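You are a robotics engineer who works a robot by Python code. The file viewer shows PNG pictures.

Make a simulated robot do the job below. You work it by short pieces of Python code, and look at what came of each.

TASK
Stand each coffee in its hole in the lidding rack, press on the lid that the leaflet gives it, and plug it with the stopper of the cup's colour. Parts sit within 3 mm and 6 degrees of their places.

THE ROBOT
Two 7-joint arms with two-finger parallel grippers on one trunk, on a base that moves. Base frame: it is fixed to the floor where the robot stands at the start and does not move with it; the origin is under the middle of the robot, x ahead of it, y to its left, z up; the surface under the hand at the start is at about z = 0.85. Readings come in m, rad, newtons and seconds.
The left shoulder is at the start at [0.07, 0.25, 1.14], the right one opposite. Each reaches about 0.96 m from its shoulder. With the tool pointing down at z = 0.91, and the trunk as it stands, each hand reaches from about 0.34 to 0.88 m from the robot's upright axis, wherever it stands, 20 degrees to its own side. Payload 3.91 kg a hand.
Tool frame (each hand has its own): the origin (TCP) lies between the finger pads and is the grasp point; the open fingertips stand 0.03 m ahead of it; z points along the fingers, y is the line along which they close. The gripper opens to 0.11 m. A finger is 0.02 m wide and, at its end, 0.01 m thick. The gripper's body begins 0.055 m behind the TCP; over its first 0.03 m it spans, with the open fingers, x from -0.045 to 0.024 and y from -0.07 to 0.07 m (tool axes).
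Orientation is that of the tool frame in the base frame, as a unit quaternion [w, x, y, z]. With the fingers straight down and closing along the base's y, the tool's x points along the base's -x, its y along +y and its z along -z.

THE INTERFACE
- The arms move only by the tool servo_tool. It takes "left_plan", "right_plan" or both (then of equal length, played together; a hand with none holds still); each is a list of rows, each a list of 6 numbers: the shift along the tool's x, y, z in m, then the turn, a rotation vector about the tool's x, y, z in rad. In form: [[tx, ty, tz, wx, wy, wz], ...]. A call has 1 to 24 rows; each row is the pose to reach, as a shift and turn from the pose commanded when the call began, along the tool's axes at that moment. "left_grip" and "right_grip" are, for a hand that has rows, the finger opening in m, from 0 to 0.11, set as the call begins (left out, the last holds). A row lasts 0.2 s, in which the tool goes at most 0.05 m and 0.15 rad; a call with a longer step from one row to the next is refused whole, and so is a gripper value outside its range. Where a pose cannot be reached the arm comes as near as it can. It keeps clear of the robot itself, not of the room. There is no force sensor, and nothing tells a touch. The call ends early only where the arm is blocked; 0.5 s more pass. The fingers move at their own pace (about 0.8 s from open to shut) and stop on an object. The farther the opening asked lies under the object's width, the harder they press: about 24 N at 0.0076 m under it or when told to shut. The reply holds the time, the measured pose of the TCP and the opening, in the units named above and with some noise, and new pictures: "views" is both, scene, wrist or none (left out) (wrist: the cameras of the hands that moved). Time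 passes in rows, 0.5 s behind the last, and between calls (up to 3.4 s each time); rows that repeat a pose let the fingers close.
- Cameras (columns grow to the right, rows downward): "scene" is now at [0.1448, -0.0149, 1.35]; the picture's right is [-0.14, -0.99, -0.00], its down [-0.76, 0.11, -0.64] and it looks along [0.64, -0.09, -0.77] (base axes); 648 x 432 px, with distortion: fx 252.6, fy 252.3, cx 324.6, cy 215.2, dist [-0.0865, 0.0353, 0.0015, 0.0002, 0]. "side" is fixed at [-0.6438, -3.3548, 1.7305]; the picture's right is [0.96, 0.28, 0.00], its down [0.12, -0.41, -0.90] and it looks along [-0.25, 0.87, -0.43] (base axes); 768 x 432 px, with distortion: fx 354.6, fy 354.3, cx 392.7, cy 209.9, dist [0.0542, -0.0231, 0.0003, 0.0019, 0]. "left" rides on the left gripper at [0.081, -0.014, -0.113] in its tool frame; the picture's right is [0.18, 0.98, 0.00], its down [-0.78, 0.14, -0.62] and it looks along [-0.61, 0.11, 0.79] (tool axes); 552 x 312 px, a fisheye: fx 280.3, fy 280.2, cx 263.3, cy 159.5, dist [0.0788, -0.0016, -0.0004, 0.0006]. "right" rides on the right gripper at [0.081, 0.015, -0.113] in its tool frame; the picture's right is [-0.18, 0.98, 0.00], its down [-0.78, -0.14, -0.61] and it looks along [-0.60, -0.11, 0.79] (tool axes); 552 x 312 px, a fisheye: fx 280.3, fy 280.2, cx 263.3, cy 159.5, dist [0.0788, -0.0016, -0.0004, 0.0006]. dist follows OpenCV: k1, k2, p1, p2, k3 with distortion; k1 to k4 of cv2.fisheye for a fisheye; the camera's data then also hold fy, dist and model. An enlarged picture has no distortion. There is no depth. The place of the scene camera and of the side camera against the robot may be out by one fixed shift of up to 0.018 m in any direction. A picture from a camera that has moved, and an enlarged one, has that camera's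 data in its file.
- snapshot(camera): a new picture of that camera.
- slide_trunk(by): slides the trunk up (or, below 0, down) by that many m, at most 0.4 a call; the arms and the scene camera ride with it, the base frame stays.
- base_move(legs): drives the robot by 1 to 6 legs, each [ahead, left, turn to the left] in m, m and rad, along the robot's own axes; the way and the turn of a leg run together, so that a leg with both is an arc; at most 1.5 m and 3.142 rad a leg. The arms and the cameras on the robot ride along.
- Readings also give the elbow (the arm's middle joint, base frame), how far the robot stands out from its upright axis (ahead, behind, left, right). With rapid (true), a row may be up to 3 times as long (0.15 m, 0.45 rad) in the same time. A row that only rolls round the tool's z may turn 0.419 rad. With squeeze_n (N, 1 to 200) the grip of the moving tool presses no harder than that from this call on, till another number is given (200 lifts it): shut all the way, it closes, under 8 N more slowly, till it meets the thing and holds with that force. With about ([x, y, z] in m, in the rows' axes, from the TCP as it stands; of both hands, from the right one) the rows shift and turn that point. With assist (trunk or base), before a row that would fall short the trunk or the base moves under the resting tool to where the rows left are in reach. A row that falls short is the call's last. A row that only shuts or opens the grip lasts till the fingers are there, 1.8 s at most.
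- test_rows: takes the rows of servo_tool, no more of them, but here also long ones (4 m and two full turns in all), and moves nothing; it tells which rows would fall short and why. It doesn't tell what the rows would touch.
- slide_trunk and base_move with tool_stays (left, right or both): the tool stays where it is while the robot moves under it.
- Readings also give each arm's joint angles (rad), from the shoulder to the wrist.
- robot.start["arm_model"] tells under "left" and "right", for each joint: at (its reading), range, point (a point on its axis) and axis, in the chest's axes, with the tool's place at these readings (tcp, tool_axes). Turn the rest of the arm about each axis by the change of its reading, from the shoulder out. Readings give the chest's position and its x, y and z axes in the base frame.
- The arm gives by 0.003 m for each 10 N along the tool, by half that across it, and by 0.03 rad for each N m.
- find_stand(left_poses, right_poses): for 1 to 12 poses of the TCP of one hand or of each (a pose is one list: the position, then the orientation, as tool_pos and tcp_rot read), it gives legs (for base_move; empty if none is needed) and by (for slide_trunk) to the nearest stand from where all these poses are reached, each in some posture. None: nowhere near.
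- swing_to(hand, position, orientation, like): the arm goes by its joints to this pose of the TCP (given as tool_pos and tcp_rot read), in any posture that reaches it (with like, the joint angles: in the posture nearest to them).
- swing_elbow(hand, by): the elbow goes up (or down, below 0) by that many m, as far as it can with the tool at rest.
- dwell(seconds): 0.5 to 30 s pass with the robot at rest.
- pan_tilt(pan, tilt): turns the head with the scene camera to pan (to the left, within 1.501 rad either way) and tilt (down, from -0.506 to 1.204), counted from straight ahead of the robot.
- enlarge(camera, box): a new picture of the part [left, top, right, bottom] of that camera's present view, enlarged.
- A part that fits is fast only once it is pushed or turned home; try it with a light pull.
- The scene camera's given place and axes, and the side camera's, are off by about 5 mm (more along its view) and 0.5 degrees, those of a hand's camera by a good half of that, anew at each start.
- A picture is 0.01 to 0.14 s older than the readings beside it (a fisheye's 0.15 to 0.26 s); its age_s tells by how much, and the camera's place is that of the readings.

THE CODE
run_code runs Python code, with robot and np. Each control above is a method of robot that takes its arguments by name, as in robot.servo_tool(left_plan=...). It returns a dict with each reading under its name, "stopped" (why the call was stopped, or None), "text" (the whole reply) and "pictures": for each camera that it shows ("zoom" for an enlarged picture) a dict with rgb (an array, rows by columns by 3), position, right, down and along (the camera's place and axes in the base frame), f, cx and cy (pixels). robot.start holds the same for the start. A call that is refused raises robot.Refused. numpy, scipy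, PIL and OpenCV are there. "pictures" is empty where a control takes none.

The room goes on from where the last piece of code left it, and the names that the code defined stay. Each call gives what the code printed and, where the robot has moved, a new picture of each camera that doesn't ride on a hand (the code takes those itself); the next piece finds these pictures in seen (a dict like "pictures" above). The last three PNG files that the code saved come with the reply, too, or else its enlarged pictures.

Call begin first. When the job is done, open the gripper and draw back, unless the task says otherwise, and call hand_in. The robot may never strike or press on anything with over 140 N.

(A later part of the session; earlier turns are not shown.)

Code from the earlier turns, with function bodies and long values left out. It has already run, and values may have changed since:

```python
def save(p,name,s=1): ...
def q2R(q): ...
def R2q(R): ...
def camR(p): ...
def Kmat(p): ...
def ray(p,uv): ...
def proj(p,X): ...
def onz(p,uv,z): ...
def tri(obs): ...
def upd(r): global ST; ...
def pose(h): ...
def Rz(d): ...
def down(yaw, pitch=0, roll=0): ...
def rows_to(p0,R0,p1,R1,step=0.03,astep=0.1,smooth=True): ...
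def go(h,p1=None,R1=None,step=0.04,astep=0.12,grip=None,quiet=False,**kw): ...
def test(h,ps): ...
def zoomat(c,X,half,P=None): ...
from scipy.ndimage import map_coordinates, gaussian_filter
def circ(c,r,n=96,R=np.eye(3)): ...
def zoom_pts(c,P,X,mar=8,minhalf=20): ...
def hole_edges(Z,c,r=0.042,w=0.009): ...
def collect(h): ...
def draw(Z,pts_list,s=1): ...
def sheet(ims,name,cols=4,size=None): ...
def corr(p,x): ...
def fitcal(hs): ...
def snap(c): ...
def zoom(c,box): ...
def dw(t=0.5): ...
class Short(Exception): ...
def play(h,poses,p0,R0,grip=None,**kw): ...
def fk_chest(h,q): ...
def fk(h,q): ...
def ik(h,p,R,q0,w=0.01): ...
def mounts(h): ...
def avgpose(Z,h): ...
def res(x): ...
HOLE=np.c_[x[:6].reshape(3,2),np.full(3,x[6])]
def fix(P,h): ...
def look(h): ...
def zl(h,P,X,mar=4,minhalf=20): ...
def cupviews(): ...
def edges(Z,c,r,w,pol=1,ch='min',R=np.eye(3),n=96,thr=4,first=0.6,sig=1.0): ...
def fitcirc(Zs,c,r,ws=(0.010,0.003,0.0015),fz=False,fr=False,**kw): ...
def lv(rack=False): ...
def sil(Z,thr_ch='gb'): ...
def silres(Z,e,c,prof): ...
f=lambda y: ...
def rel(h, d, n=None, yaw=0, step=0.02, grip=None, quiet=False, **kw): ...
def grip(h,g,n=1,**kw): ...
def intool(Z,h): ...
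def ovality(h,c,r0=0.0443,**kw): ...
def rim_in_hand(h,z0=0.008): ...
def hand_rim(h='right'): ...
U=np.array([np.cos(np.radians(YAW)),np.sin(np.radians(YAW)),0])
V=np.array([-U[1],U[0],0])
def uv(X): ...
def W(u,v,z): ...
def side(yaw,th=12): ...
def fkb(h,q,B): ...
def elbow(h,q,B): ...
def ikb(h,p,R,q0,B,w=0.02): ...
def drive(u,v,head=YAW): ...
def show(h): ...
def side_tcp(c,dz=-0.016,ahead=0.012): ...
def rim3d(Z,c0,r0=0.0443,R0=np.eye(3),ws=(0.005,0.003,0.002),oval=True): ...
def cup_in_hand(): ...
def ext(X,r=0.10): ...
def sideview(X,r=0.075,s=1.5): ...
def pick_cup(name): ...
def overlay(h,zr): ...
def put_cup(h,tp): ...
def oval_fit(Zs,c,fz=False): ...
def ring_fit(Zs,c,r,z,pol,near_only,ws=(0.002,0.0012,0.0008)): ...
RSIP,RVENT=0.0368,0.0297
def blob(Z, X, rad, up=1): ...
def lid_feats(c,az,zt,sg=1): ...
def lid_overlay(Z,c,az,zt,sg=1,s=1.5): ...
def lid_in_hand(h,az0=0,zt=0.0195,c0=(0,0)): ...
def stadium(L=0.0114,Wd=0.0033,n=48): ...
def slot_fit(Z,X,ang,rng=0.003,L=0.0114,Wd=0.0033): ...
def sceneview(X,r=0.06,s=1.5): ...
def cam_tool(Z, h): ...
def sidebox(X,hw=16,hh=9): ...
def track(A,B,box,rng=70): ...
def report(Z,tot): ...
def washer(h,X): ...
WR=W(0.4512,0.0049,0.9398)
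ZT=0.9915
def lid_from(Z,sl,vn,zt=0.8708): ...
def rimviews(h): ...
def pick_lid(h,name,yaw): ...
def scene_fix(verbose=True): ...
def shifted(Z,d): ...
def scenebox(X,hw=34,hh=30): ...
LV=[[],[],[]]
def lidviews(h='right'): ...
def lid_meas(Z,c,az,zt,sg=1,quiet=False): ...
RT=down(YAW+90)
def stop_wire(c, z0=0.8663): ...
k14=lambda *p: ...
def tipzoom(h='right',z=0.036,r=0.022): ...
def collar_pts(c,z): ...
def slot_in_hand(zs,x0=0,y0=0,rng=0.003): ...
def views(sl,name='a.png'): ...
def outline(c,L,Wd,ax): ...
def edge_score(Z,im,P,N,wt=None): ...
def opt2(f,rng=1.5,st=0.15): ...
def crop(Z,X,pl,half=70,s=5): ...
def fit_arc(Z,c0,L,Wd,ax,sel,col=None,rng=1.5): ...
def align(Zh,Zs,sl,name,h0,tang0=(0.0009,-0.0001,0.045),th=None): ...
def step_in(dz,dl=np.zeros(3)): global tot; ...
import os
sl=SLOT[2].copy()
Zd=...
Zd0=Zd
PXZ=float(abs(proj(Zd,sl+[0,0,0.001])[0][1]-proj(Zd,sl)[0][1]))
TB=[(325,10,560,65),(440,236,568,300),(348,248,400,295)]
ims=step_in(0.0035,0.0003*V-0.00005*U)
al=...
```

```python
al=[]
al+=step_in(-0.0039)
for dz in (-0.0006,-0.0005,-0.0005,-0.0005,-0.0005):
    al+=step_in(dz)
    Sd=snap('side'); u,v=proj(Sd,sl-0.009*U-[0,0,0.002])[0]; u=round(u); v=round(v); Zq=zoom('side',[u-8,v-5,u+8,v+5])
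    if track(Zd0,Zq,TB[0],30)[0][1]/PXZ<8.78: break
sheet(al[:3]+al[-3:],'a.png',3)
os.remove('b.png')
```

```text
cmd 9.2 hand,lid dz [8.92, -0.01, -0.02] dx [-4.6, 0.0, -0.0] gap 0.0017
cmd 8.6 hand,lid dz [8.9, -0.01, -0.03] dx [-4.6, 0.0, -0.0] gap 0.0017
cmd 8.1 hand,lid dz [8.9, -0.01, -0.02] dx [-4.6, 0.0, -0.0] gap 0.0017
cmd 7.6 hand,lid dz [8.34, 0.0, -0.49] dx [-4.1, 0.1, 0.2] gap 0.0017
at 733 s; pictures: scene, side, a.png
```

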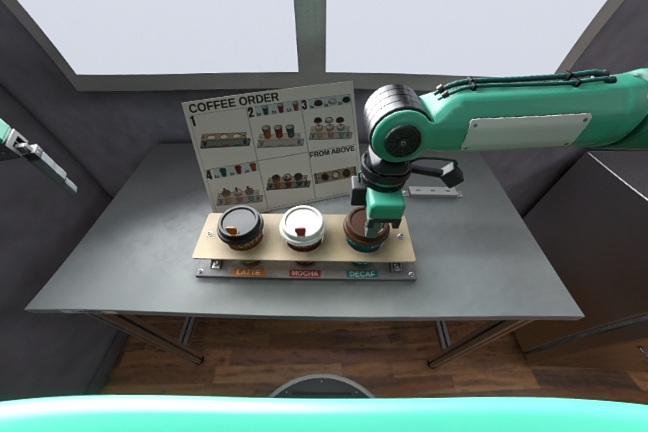

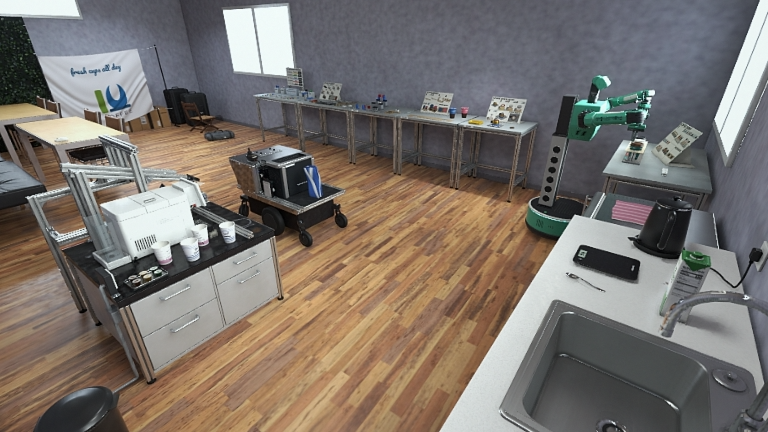

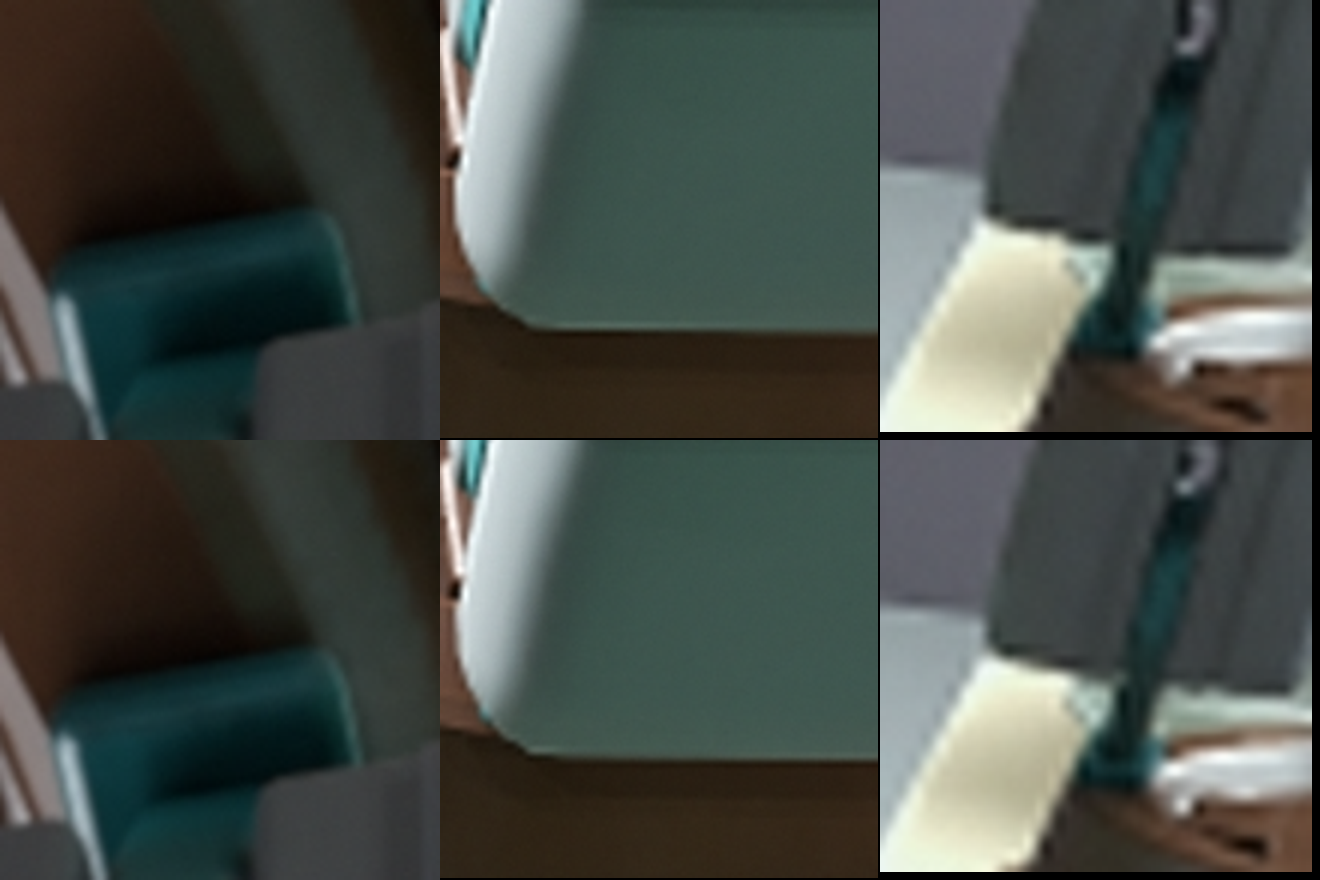

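```python
al=[]
for dz in (0.0034,-0.0015):
    al+=step_in(dz)
grip('right',0.016); dw()
Zh,Zd,Zs=views(sl,'b.png'); print([ (track(Zd0,Zd,b,30)[0]/PXZ).round(2) for b in TB[1:]])
rel('right',[0,0,0.035],step=0.008); dw()
Zh,Zd,Zs=views(sl,'b.png'); print([ (track(Zd0,Zd,b,30)[0]/PXZ).round(2) for b in TB[1:]])
```

```text
cmd 11.0 hand,lid dz [8.9, -0.05, 0.08] dx [-6.1, -1.1, -1.6] gap 0.0025
cmd 9.5 hand,lid dz [8.88, -0.08, 0.03] dx [-6.4, -1.2, -1.7] gap 0.0016
right xyz [ 0.4173 -0.0651  1.0311] uv [0.414  0.0837] ypr [69.89  0.03  0.16] gap 0.0159 q [ 1.84  0.61 -1.66  2.21  1.78 -1.49  0.02]
[array([-0.6 , -0.06], dtype=float32), array([-0.9, -0. ], dtype=float32)]
right xyz [ 0.4174 -0.0671  1.0646] uv [0.4148 0.0819] ypr [69.89  0.03  0.16] gap 0.0159 q [ 1.88  0.61 -1.61  2.19  1.86 -1.54 -0.  ]
[array([-0.59, -0.06], dtype=float32), array([-0.9 ,  0.02], dtype=float32)]
at 739 s; pictures: scene, side, b.png
```

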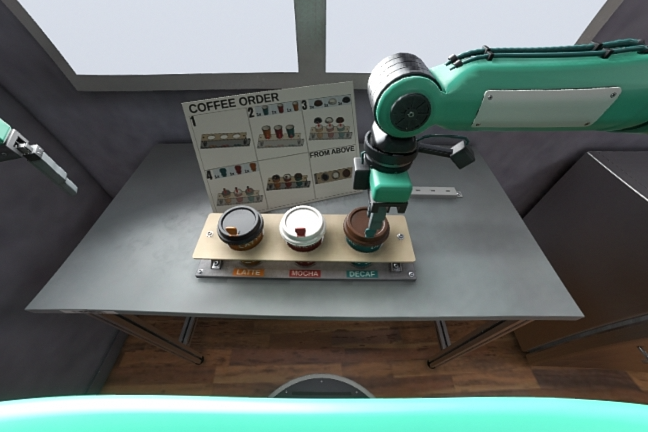

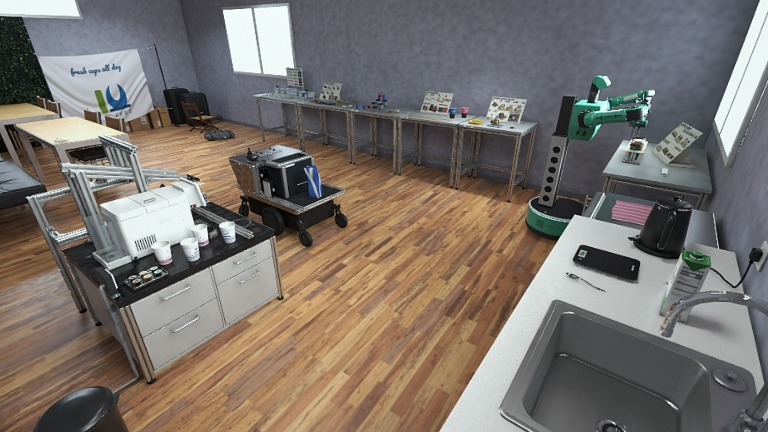

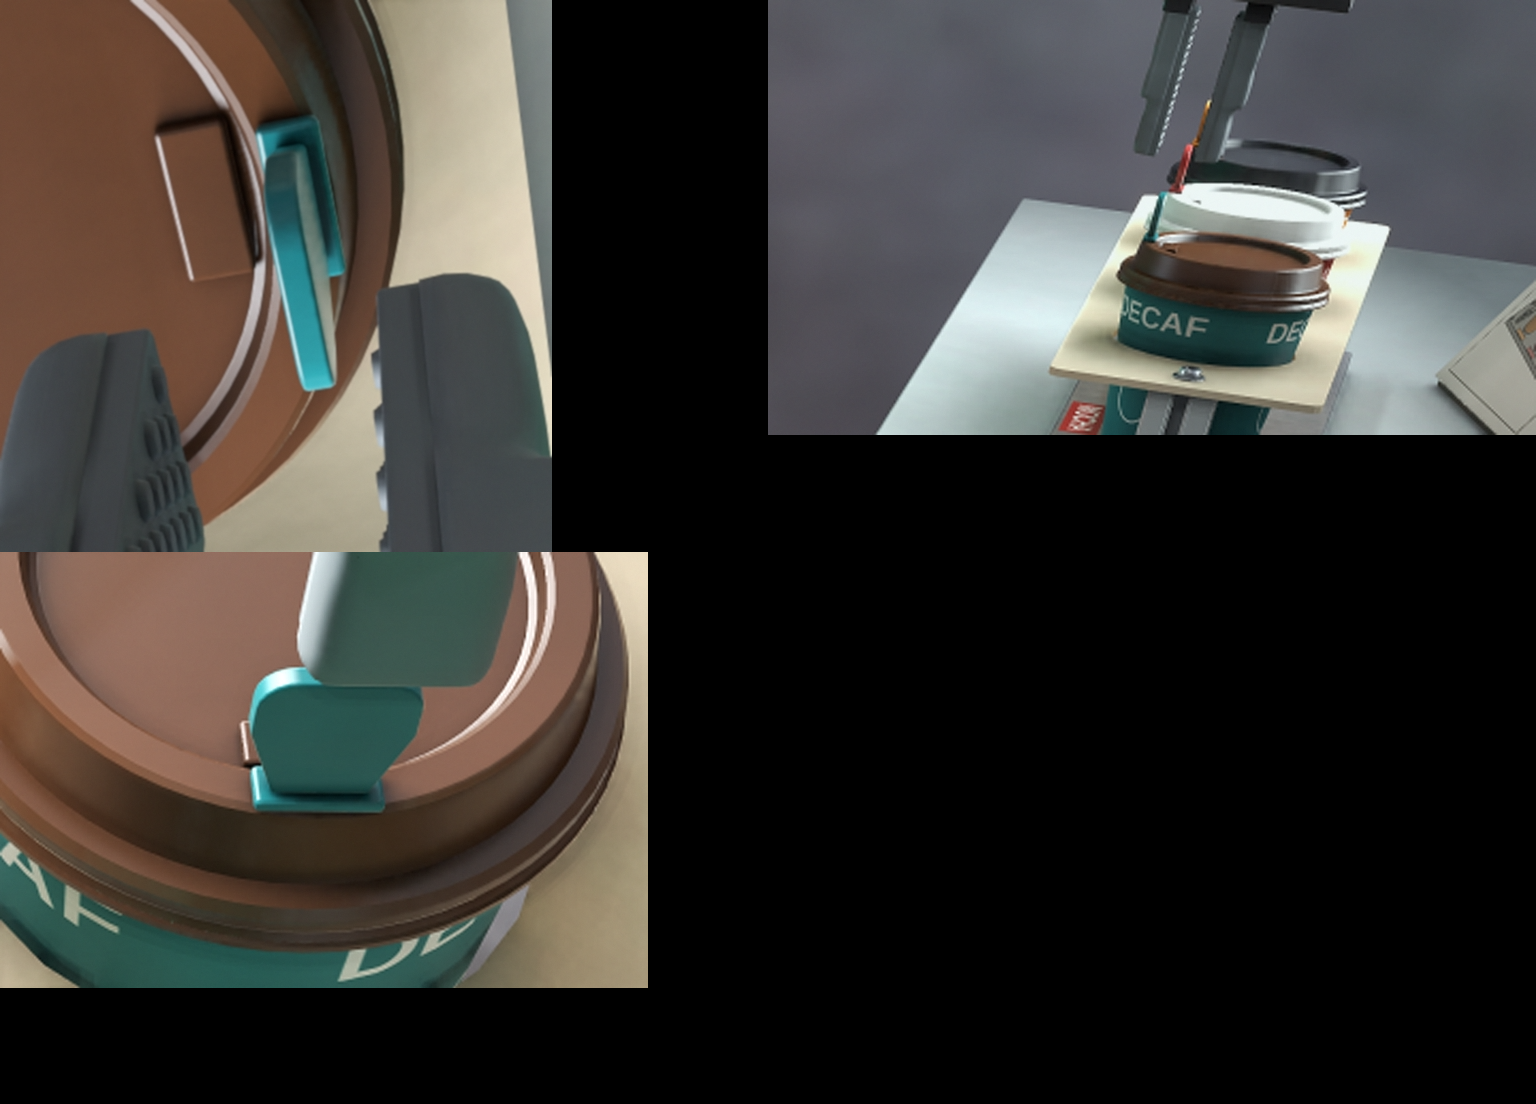

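```python
go('right',W(0.414,0.082,1.12),RT,quiet=True)
go('right',W(0.40,-0.17,1.13),RT,grip=0.09); dw(1)
S,dS2,obs=scene_fix()
ims=[]
S=shifted(S,dS2)
ZF=[]
for c in HOLE:
    c=np.array([c[0],c[1],ZT]); Z=shifted(zoom_pts('scene',S,np.r_[circ(c,0.056),circ(c-[0,0,0.05],0.056)],2,minhalf=5),dS2); ZF.append(Z)
    ims.append(lid_overlay(Z,c,159.7,ZT,s=1.4))
ims.append(draw(zoom('scene',[180,75,380,215]),[],1.4))
sheet(ims,'a.png',2)
sideview(np.r_[HOLE[1][:2],0.96],r=0.11,s=2).save('b.png')
```

```text
right xyz [ 0.3152 -0.2979  1.129 ] uv [ 0.399 -0.17 ] ypr [69.48 -0.07  0.09] gap 0.0902 q [ 2.    1.3  -1.53  2.23  1.95 -1.85 -0.57]
washer [[0.4472 0.0156 0.9398]] 0.007230953060548915 0.1517874877620955
washer [[0.4501 0.4202 0.9398]] 0.0072371808870973905 0.1238176663788432
shift [[-0.0016 -0.0086  0.0058]]
at 744 s; pictures: scene, side, a.png, b.png
```

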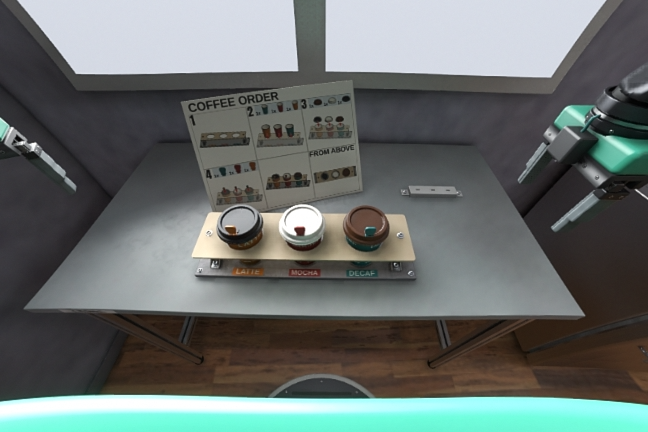

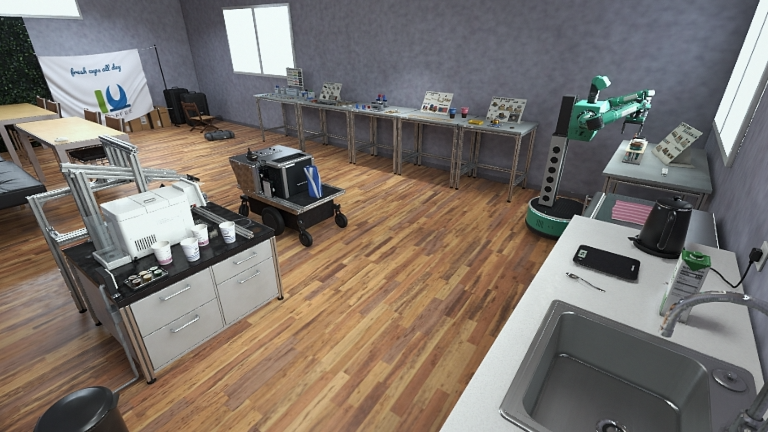

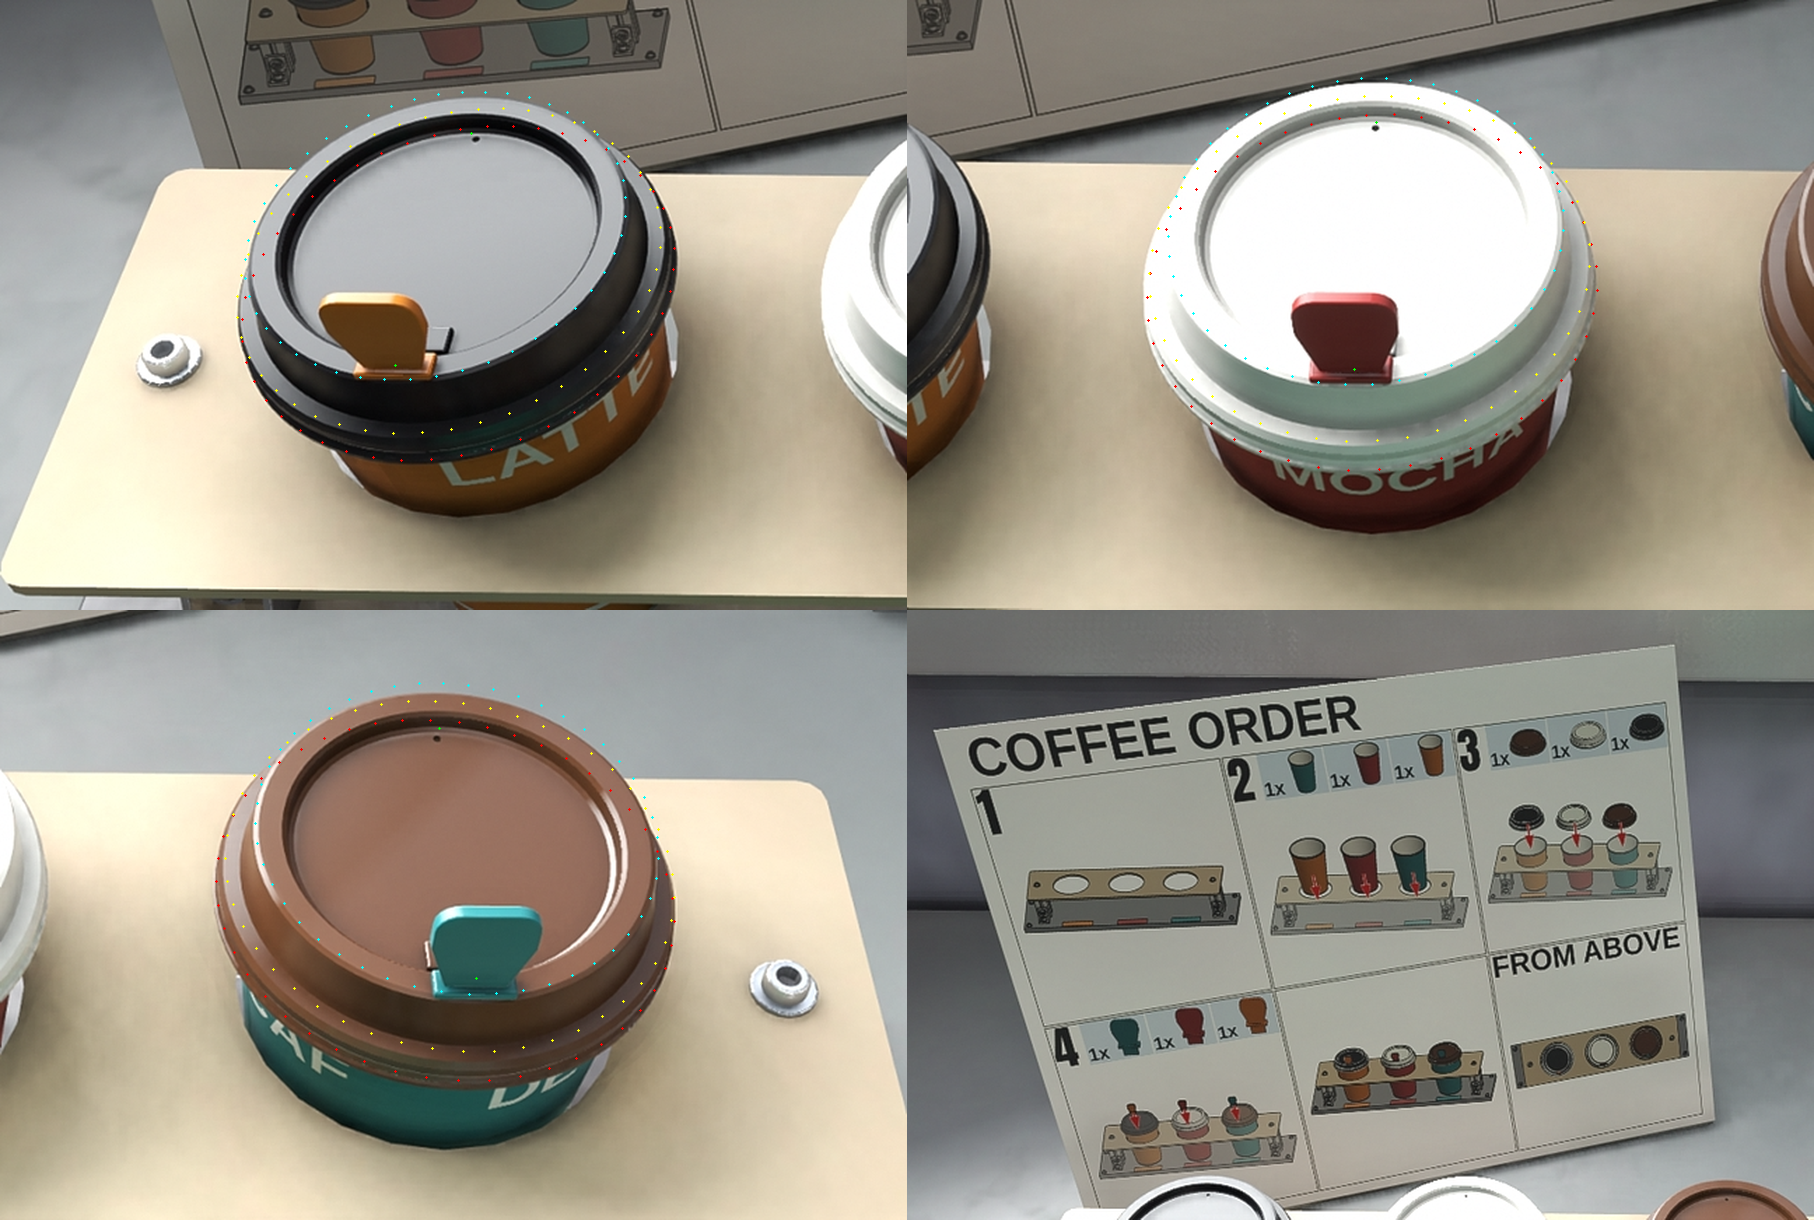

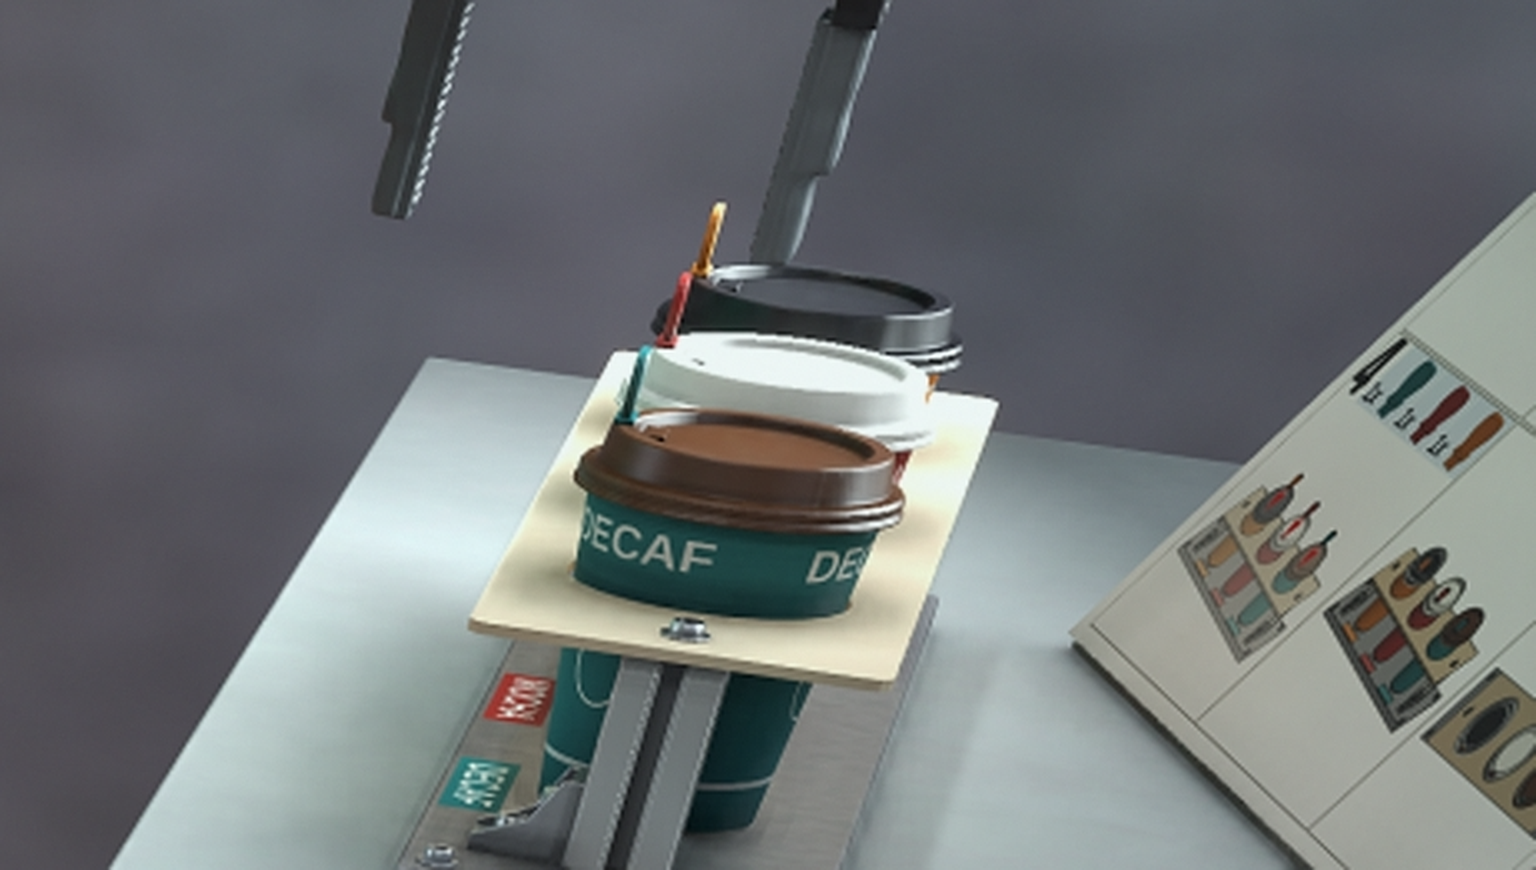

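```python
print(RSIP,RVENT, uv(WR))
def vent(Z,c,zt=ZT,rng=0.0045):
    a,b=lid_feats(c,159.7,zt,1)
    n=121; s=np.linspace(-rng,rng,n); gx,gy=np.meshgrid(s,s); q=proj(Z,np.c_[gx.ravel()+b[0],gy.ravel()+b[1],np.full(n*n,b[2])])
    g=map_coordinates(Z['rgb'].astype(float).mean(2),[q[:,1],q[:,0]],order=1,mode='nearest').reshape(n,n)
    g=gaussian_filter(g,5); gyy,gyx=np.gradient(np.gradient(g,axis=0)); gxx=np.gradient(np.gradient(g,axis=1),axis=1); det=gxx*gyy-gyx**2; det[np.hypot(gx,gy)>0.0038]=-1e9
    k=np.unravel_index(np.argmax(det),g.shape); return np.array([gx[k],gy[k],0])
for Z,c in zip(ZF,HOLE):
    c=np.array([c[0],c[1],ZT]); print('vent offset uv mm',(uv(vent(Z,c))[0]*1000).round(2))
for j in range(3):
    for Z,r in LV[j][-3:]: print(j,'earlier hand view: centre-hole',((uv([*r[0],0])-uv([*HOLE[j][:2],0]))[0]*1000).round(2), 'vent', (uv(vent(Z,np.r_[HOLE[j][:2],ZT]))[0]*1000).round(2))
```

```text
0.0368 0.0297 [[0.4512 0.0049 0.9398]]
vent offset uv mm [-1.52 -1.28  0.  ]
vent offset uv mm [-1.48  0.33  0.  ]
vent offset uv mm [-2.52  0.99  0.  ]
0 earlier hand view: centre-hole [ 0.97 -0.36  0.  ] vent [-0.56 -0.21  0.  ]
0 earlier hand view: centre-hole [-0.59  0.41  0.  ] vent [-0.78  0.59  0.  ]
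0 earlier hand view: centre-hole [ 1.01 -0.91  0.  ] vent [-0.48 -0.66  0.  ]
1 earlier hand view: centre-hole [0.85 0.48 0.  ] vent [-1.31  3.11  0.  ]
1 earlier hand view: centre-hole [0.93 0.79 0.  ] vent [2.16 1.52 0.  ]
1 earlier hand view: centre-hole [0.6  0.82 0.  ] vent [0.5  0.82 0.  ]
2 earlier hand view: centre-hole [0.28 0.92 0.  ] vent [0.06 1.14 0.  ]
2 earlier hand view: centre-hole [0.01 2.53 0.  ] vent [0.03 2.73 0.  ]
2 earlier hand view: centre-hole [0.48 1.14 0.  ] vent [0.59 1.66 0.  ]
at 744 s; pictures: none, as the robot has not moved
```

```python
VV=[]
for vt in (0.03,0.15,0.28):
    go('right',W(0.4512+0.015,vt,1.17),RT,quiet=True); dw(1)
    P=look('right'); j=len(VV); c=np.array([*HOLE[j][:2],ZT]) if False else np.array([*HOLE[2-j][:2],ZT])
    pts=np.r_[circ(c,0.055),[W(u,uv(c)[0,1]+dv,0.9393) for u in (0.385,0.517) for dv in (-0.06,0.05)]]
    Z=zl('right',P,pts); VV.append((P,Z,c))
sheet([lid_overlay(Z,c,159.7,ZT,s=1.6) for P,Z,c in VV]+[VV[0][0]],'a.png',2)
```

```text
at 753 s; pictures: scene, side, a.png
```

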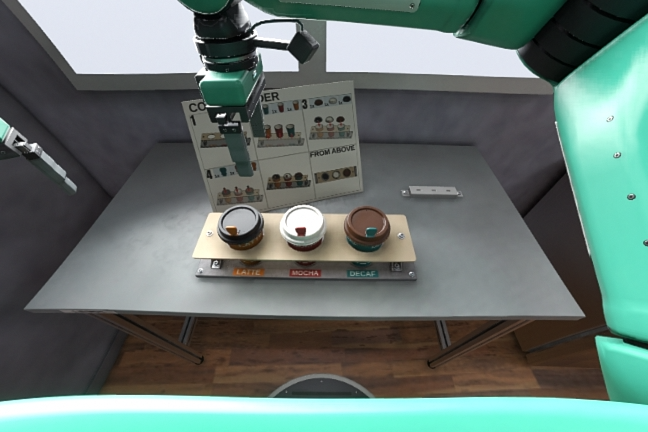

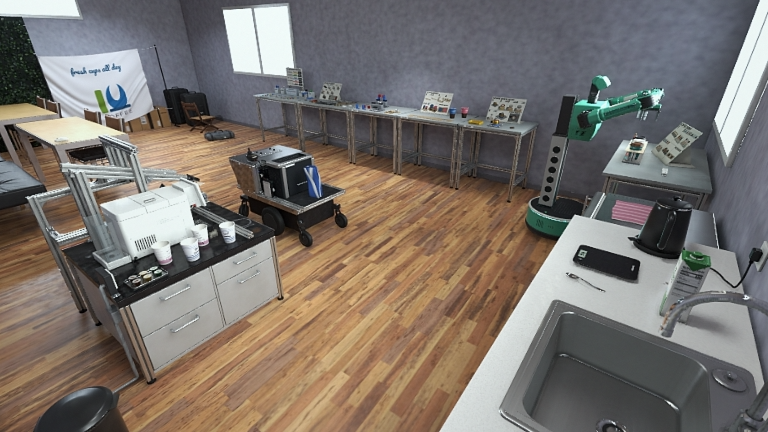

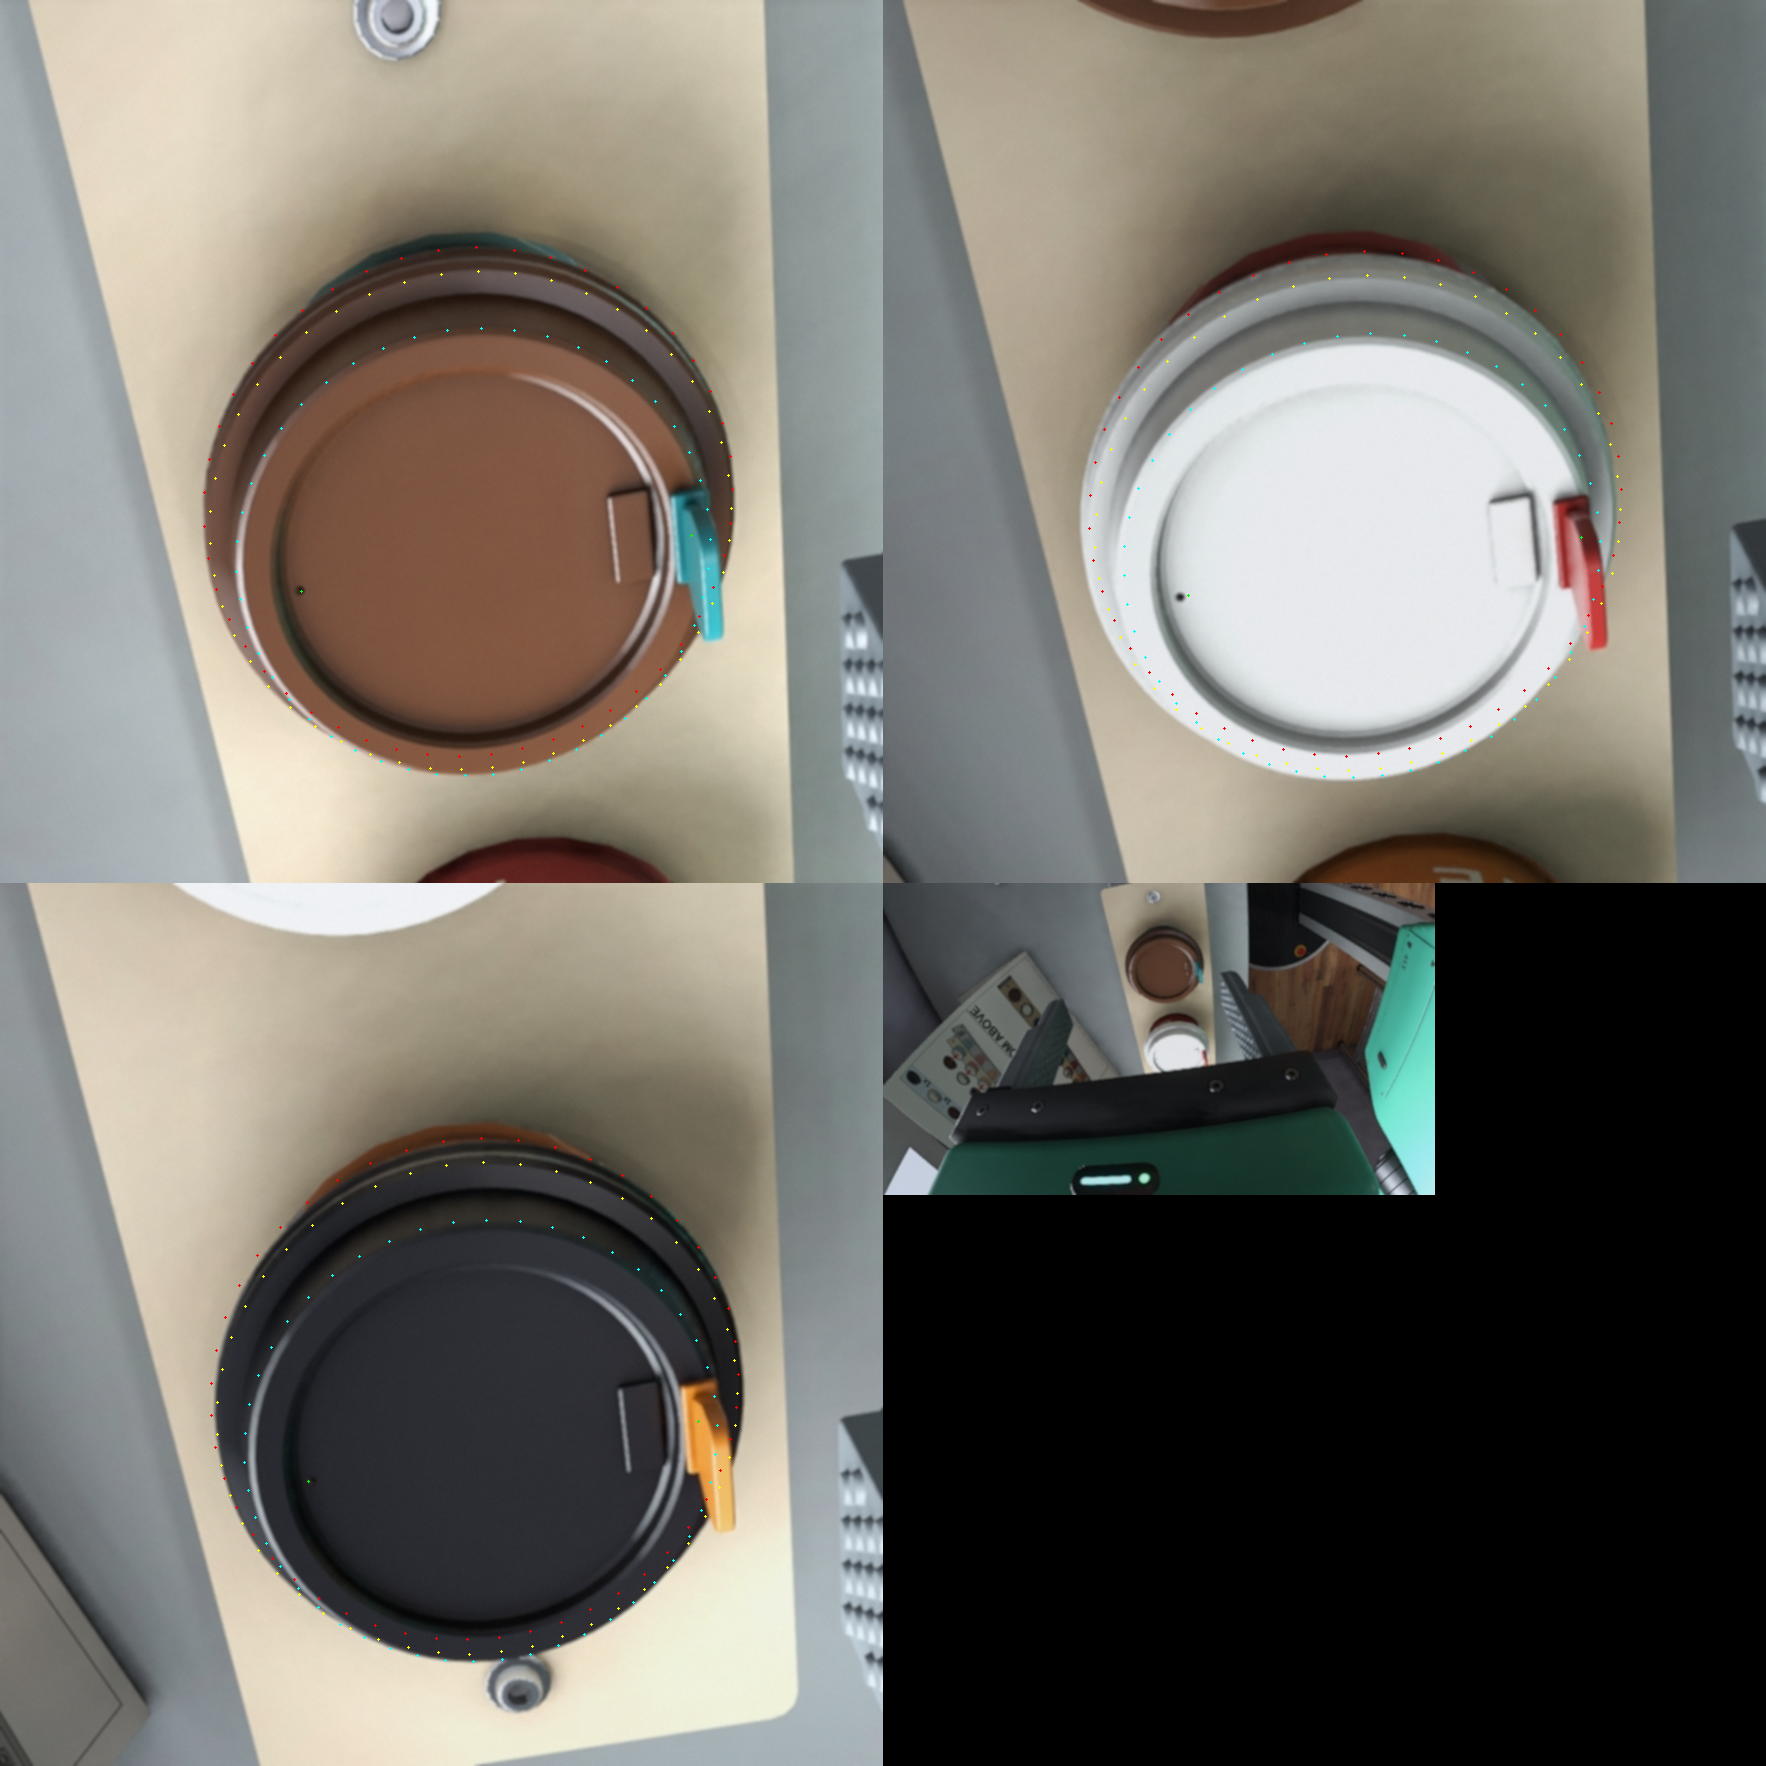

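```python
def edge_u(Z,v,z,u0,u1):
    us=np.linspace(u0,u1,241); q=proj(Z,np.array([W(u,v,z) for u in us]))
    rgb=np.stack([map_coordinates(Z['rgb'][...,k].astype(float),[q[:,1],q[:,0]],order=1,mode='nearest') for k in range(3)],1)
    return us,rgb
for (P,Z,c),nm in zip(VV,['decaf','mocha','latte']):
    v0=uv(c)[0,1]; mids=[]; wd=[]
    for dv in np.linspace(-0.05,0.04,10):
        e=[]
        for u0,u1 in ((0.378,0.398),(0.504,0.524)):
            us,rgb=edge_u(Z,v0+dv,0.9393,u0,u1); g=gaussian_filter(rgb[:,0]-rgb[:,2],4); k=np.argmax(np.abs(np.gradient(g))); e.append(us[k])
        mids.append(np.mean(e)); wd.append(e[1]-e[0])
    vt=uv(vent(Z,c))[0]
    print(nm,'plate mid u %.4f (sd %.4f) width %.4f'%(np.median(mids),np.std(mids),np.median(wd)),'vent off',(vt[:2]*1000).round(2),'lid u - plate mid: %.2f mm'%((0.4512+vt[0]-np.median(mids))*1000))
go('right',W(0.38,-0.17,1.17),RT,grip=0.10); dw(2)
show('left')
```

```text
decaf plate mid u 0.4510 (sd 0.0000) width 0.1202 vent off [-0.01 -0.4 ] lid u - plate mid: 0.19 mm
mocha plate mid u 0.4520 (sd 0.0000) width 0.1202 vent off [ 1.45 -0.02] lid u - plate mid: 0.69 mm
latte plate mid u 0.4510 (sd 0.0000) width 0.1200 vent off [-0.8  -0.22] lid u - plate mid: -0.62 mm
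right xyz [ 0.2995 -0.2927  1.1729] uv [ 0.3824 -0.1706] ypr [69.89  0.23 -0.12] gap 0.1006 q [ 2.06  1.28 -1.45  2.21  2.05 -1.94 -0.54]
left xyz [0.5967 0.4618 1.1192] uv [0.3994 0.6401] ypr [ 9.87 -0.23 -0.02] gap 0.0984 q [ 1.78  1.51 -1.33  2.08 -1.34  1.94 -2.01]
at 759 s; pictures: scene, side
```

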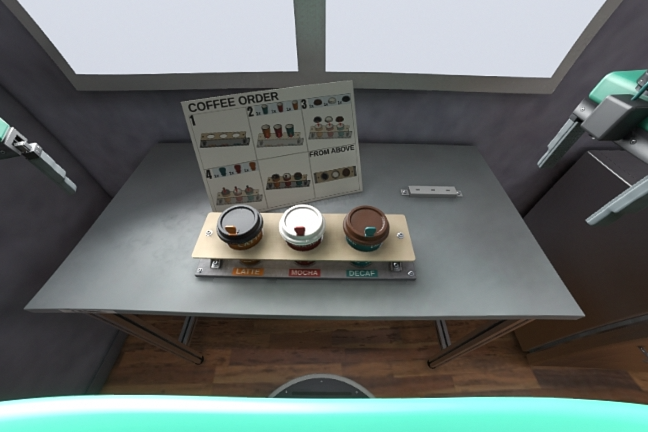

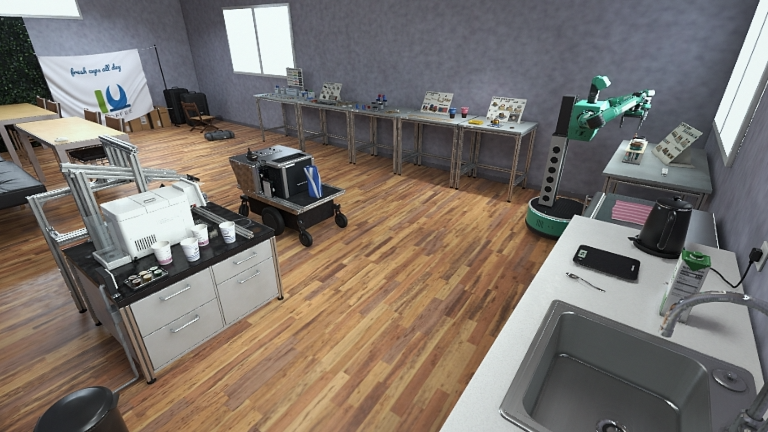

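Request:
hand_in()

```text
Handed in.
```

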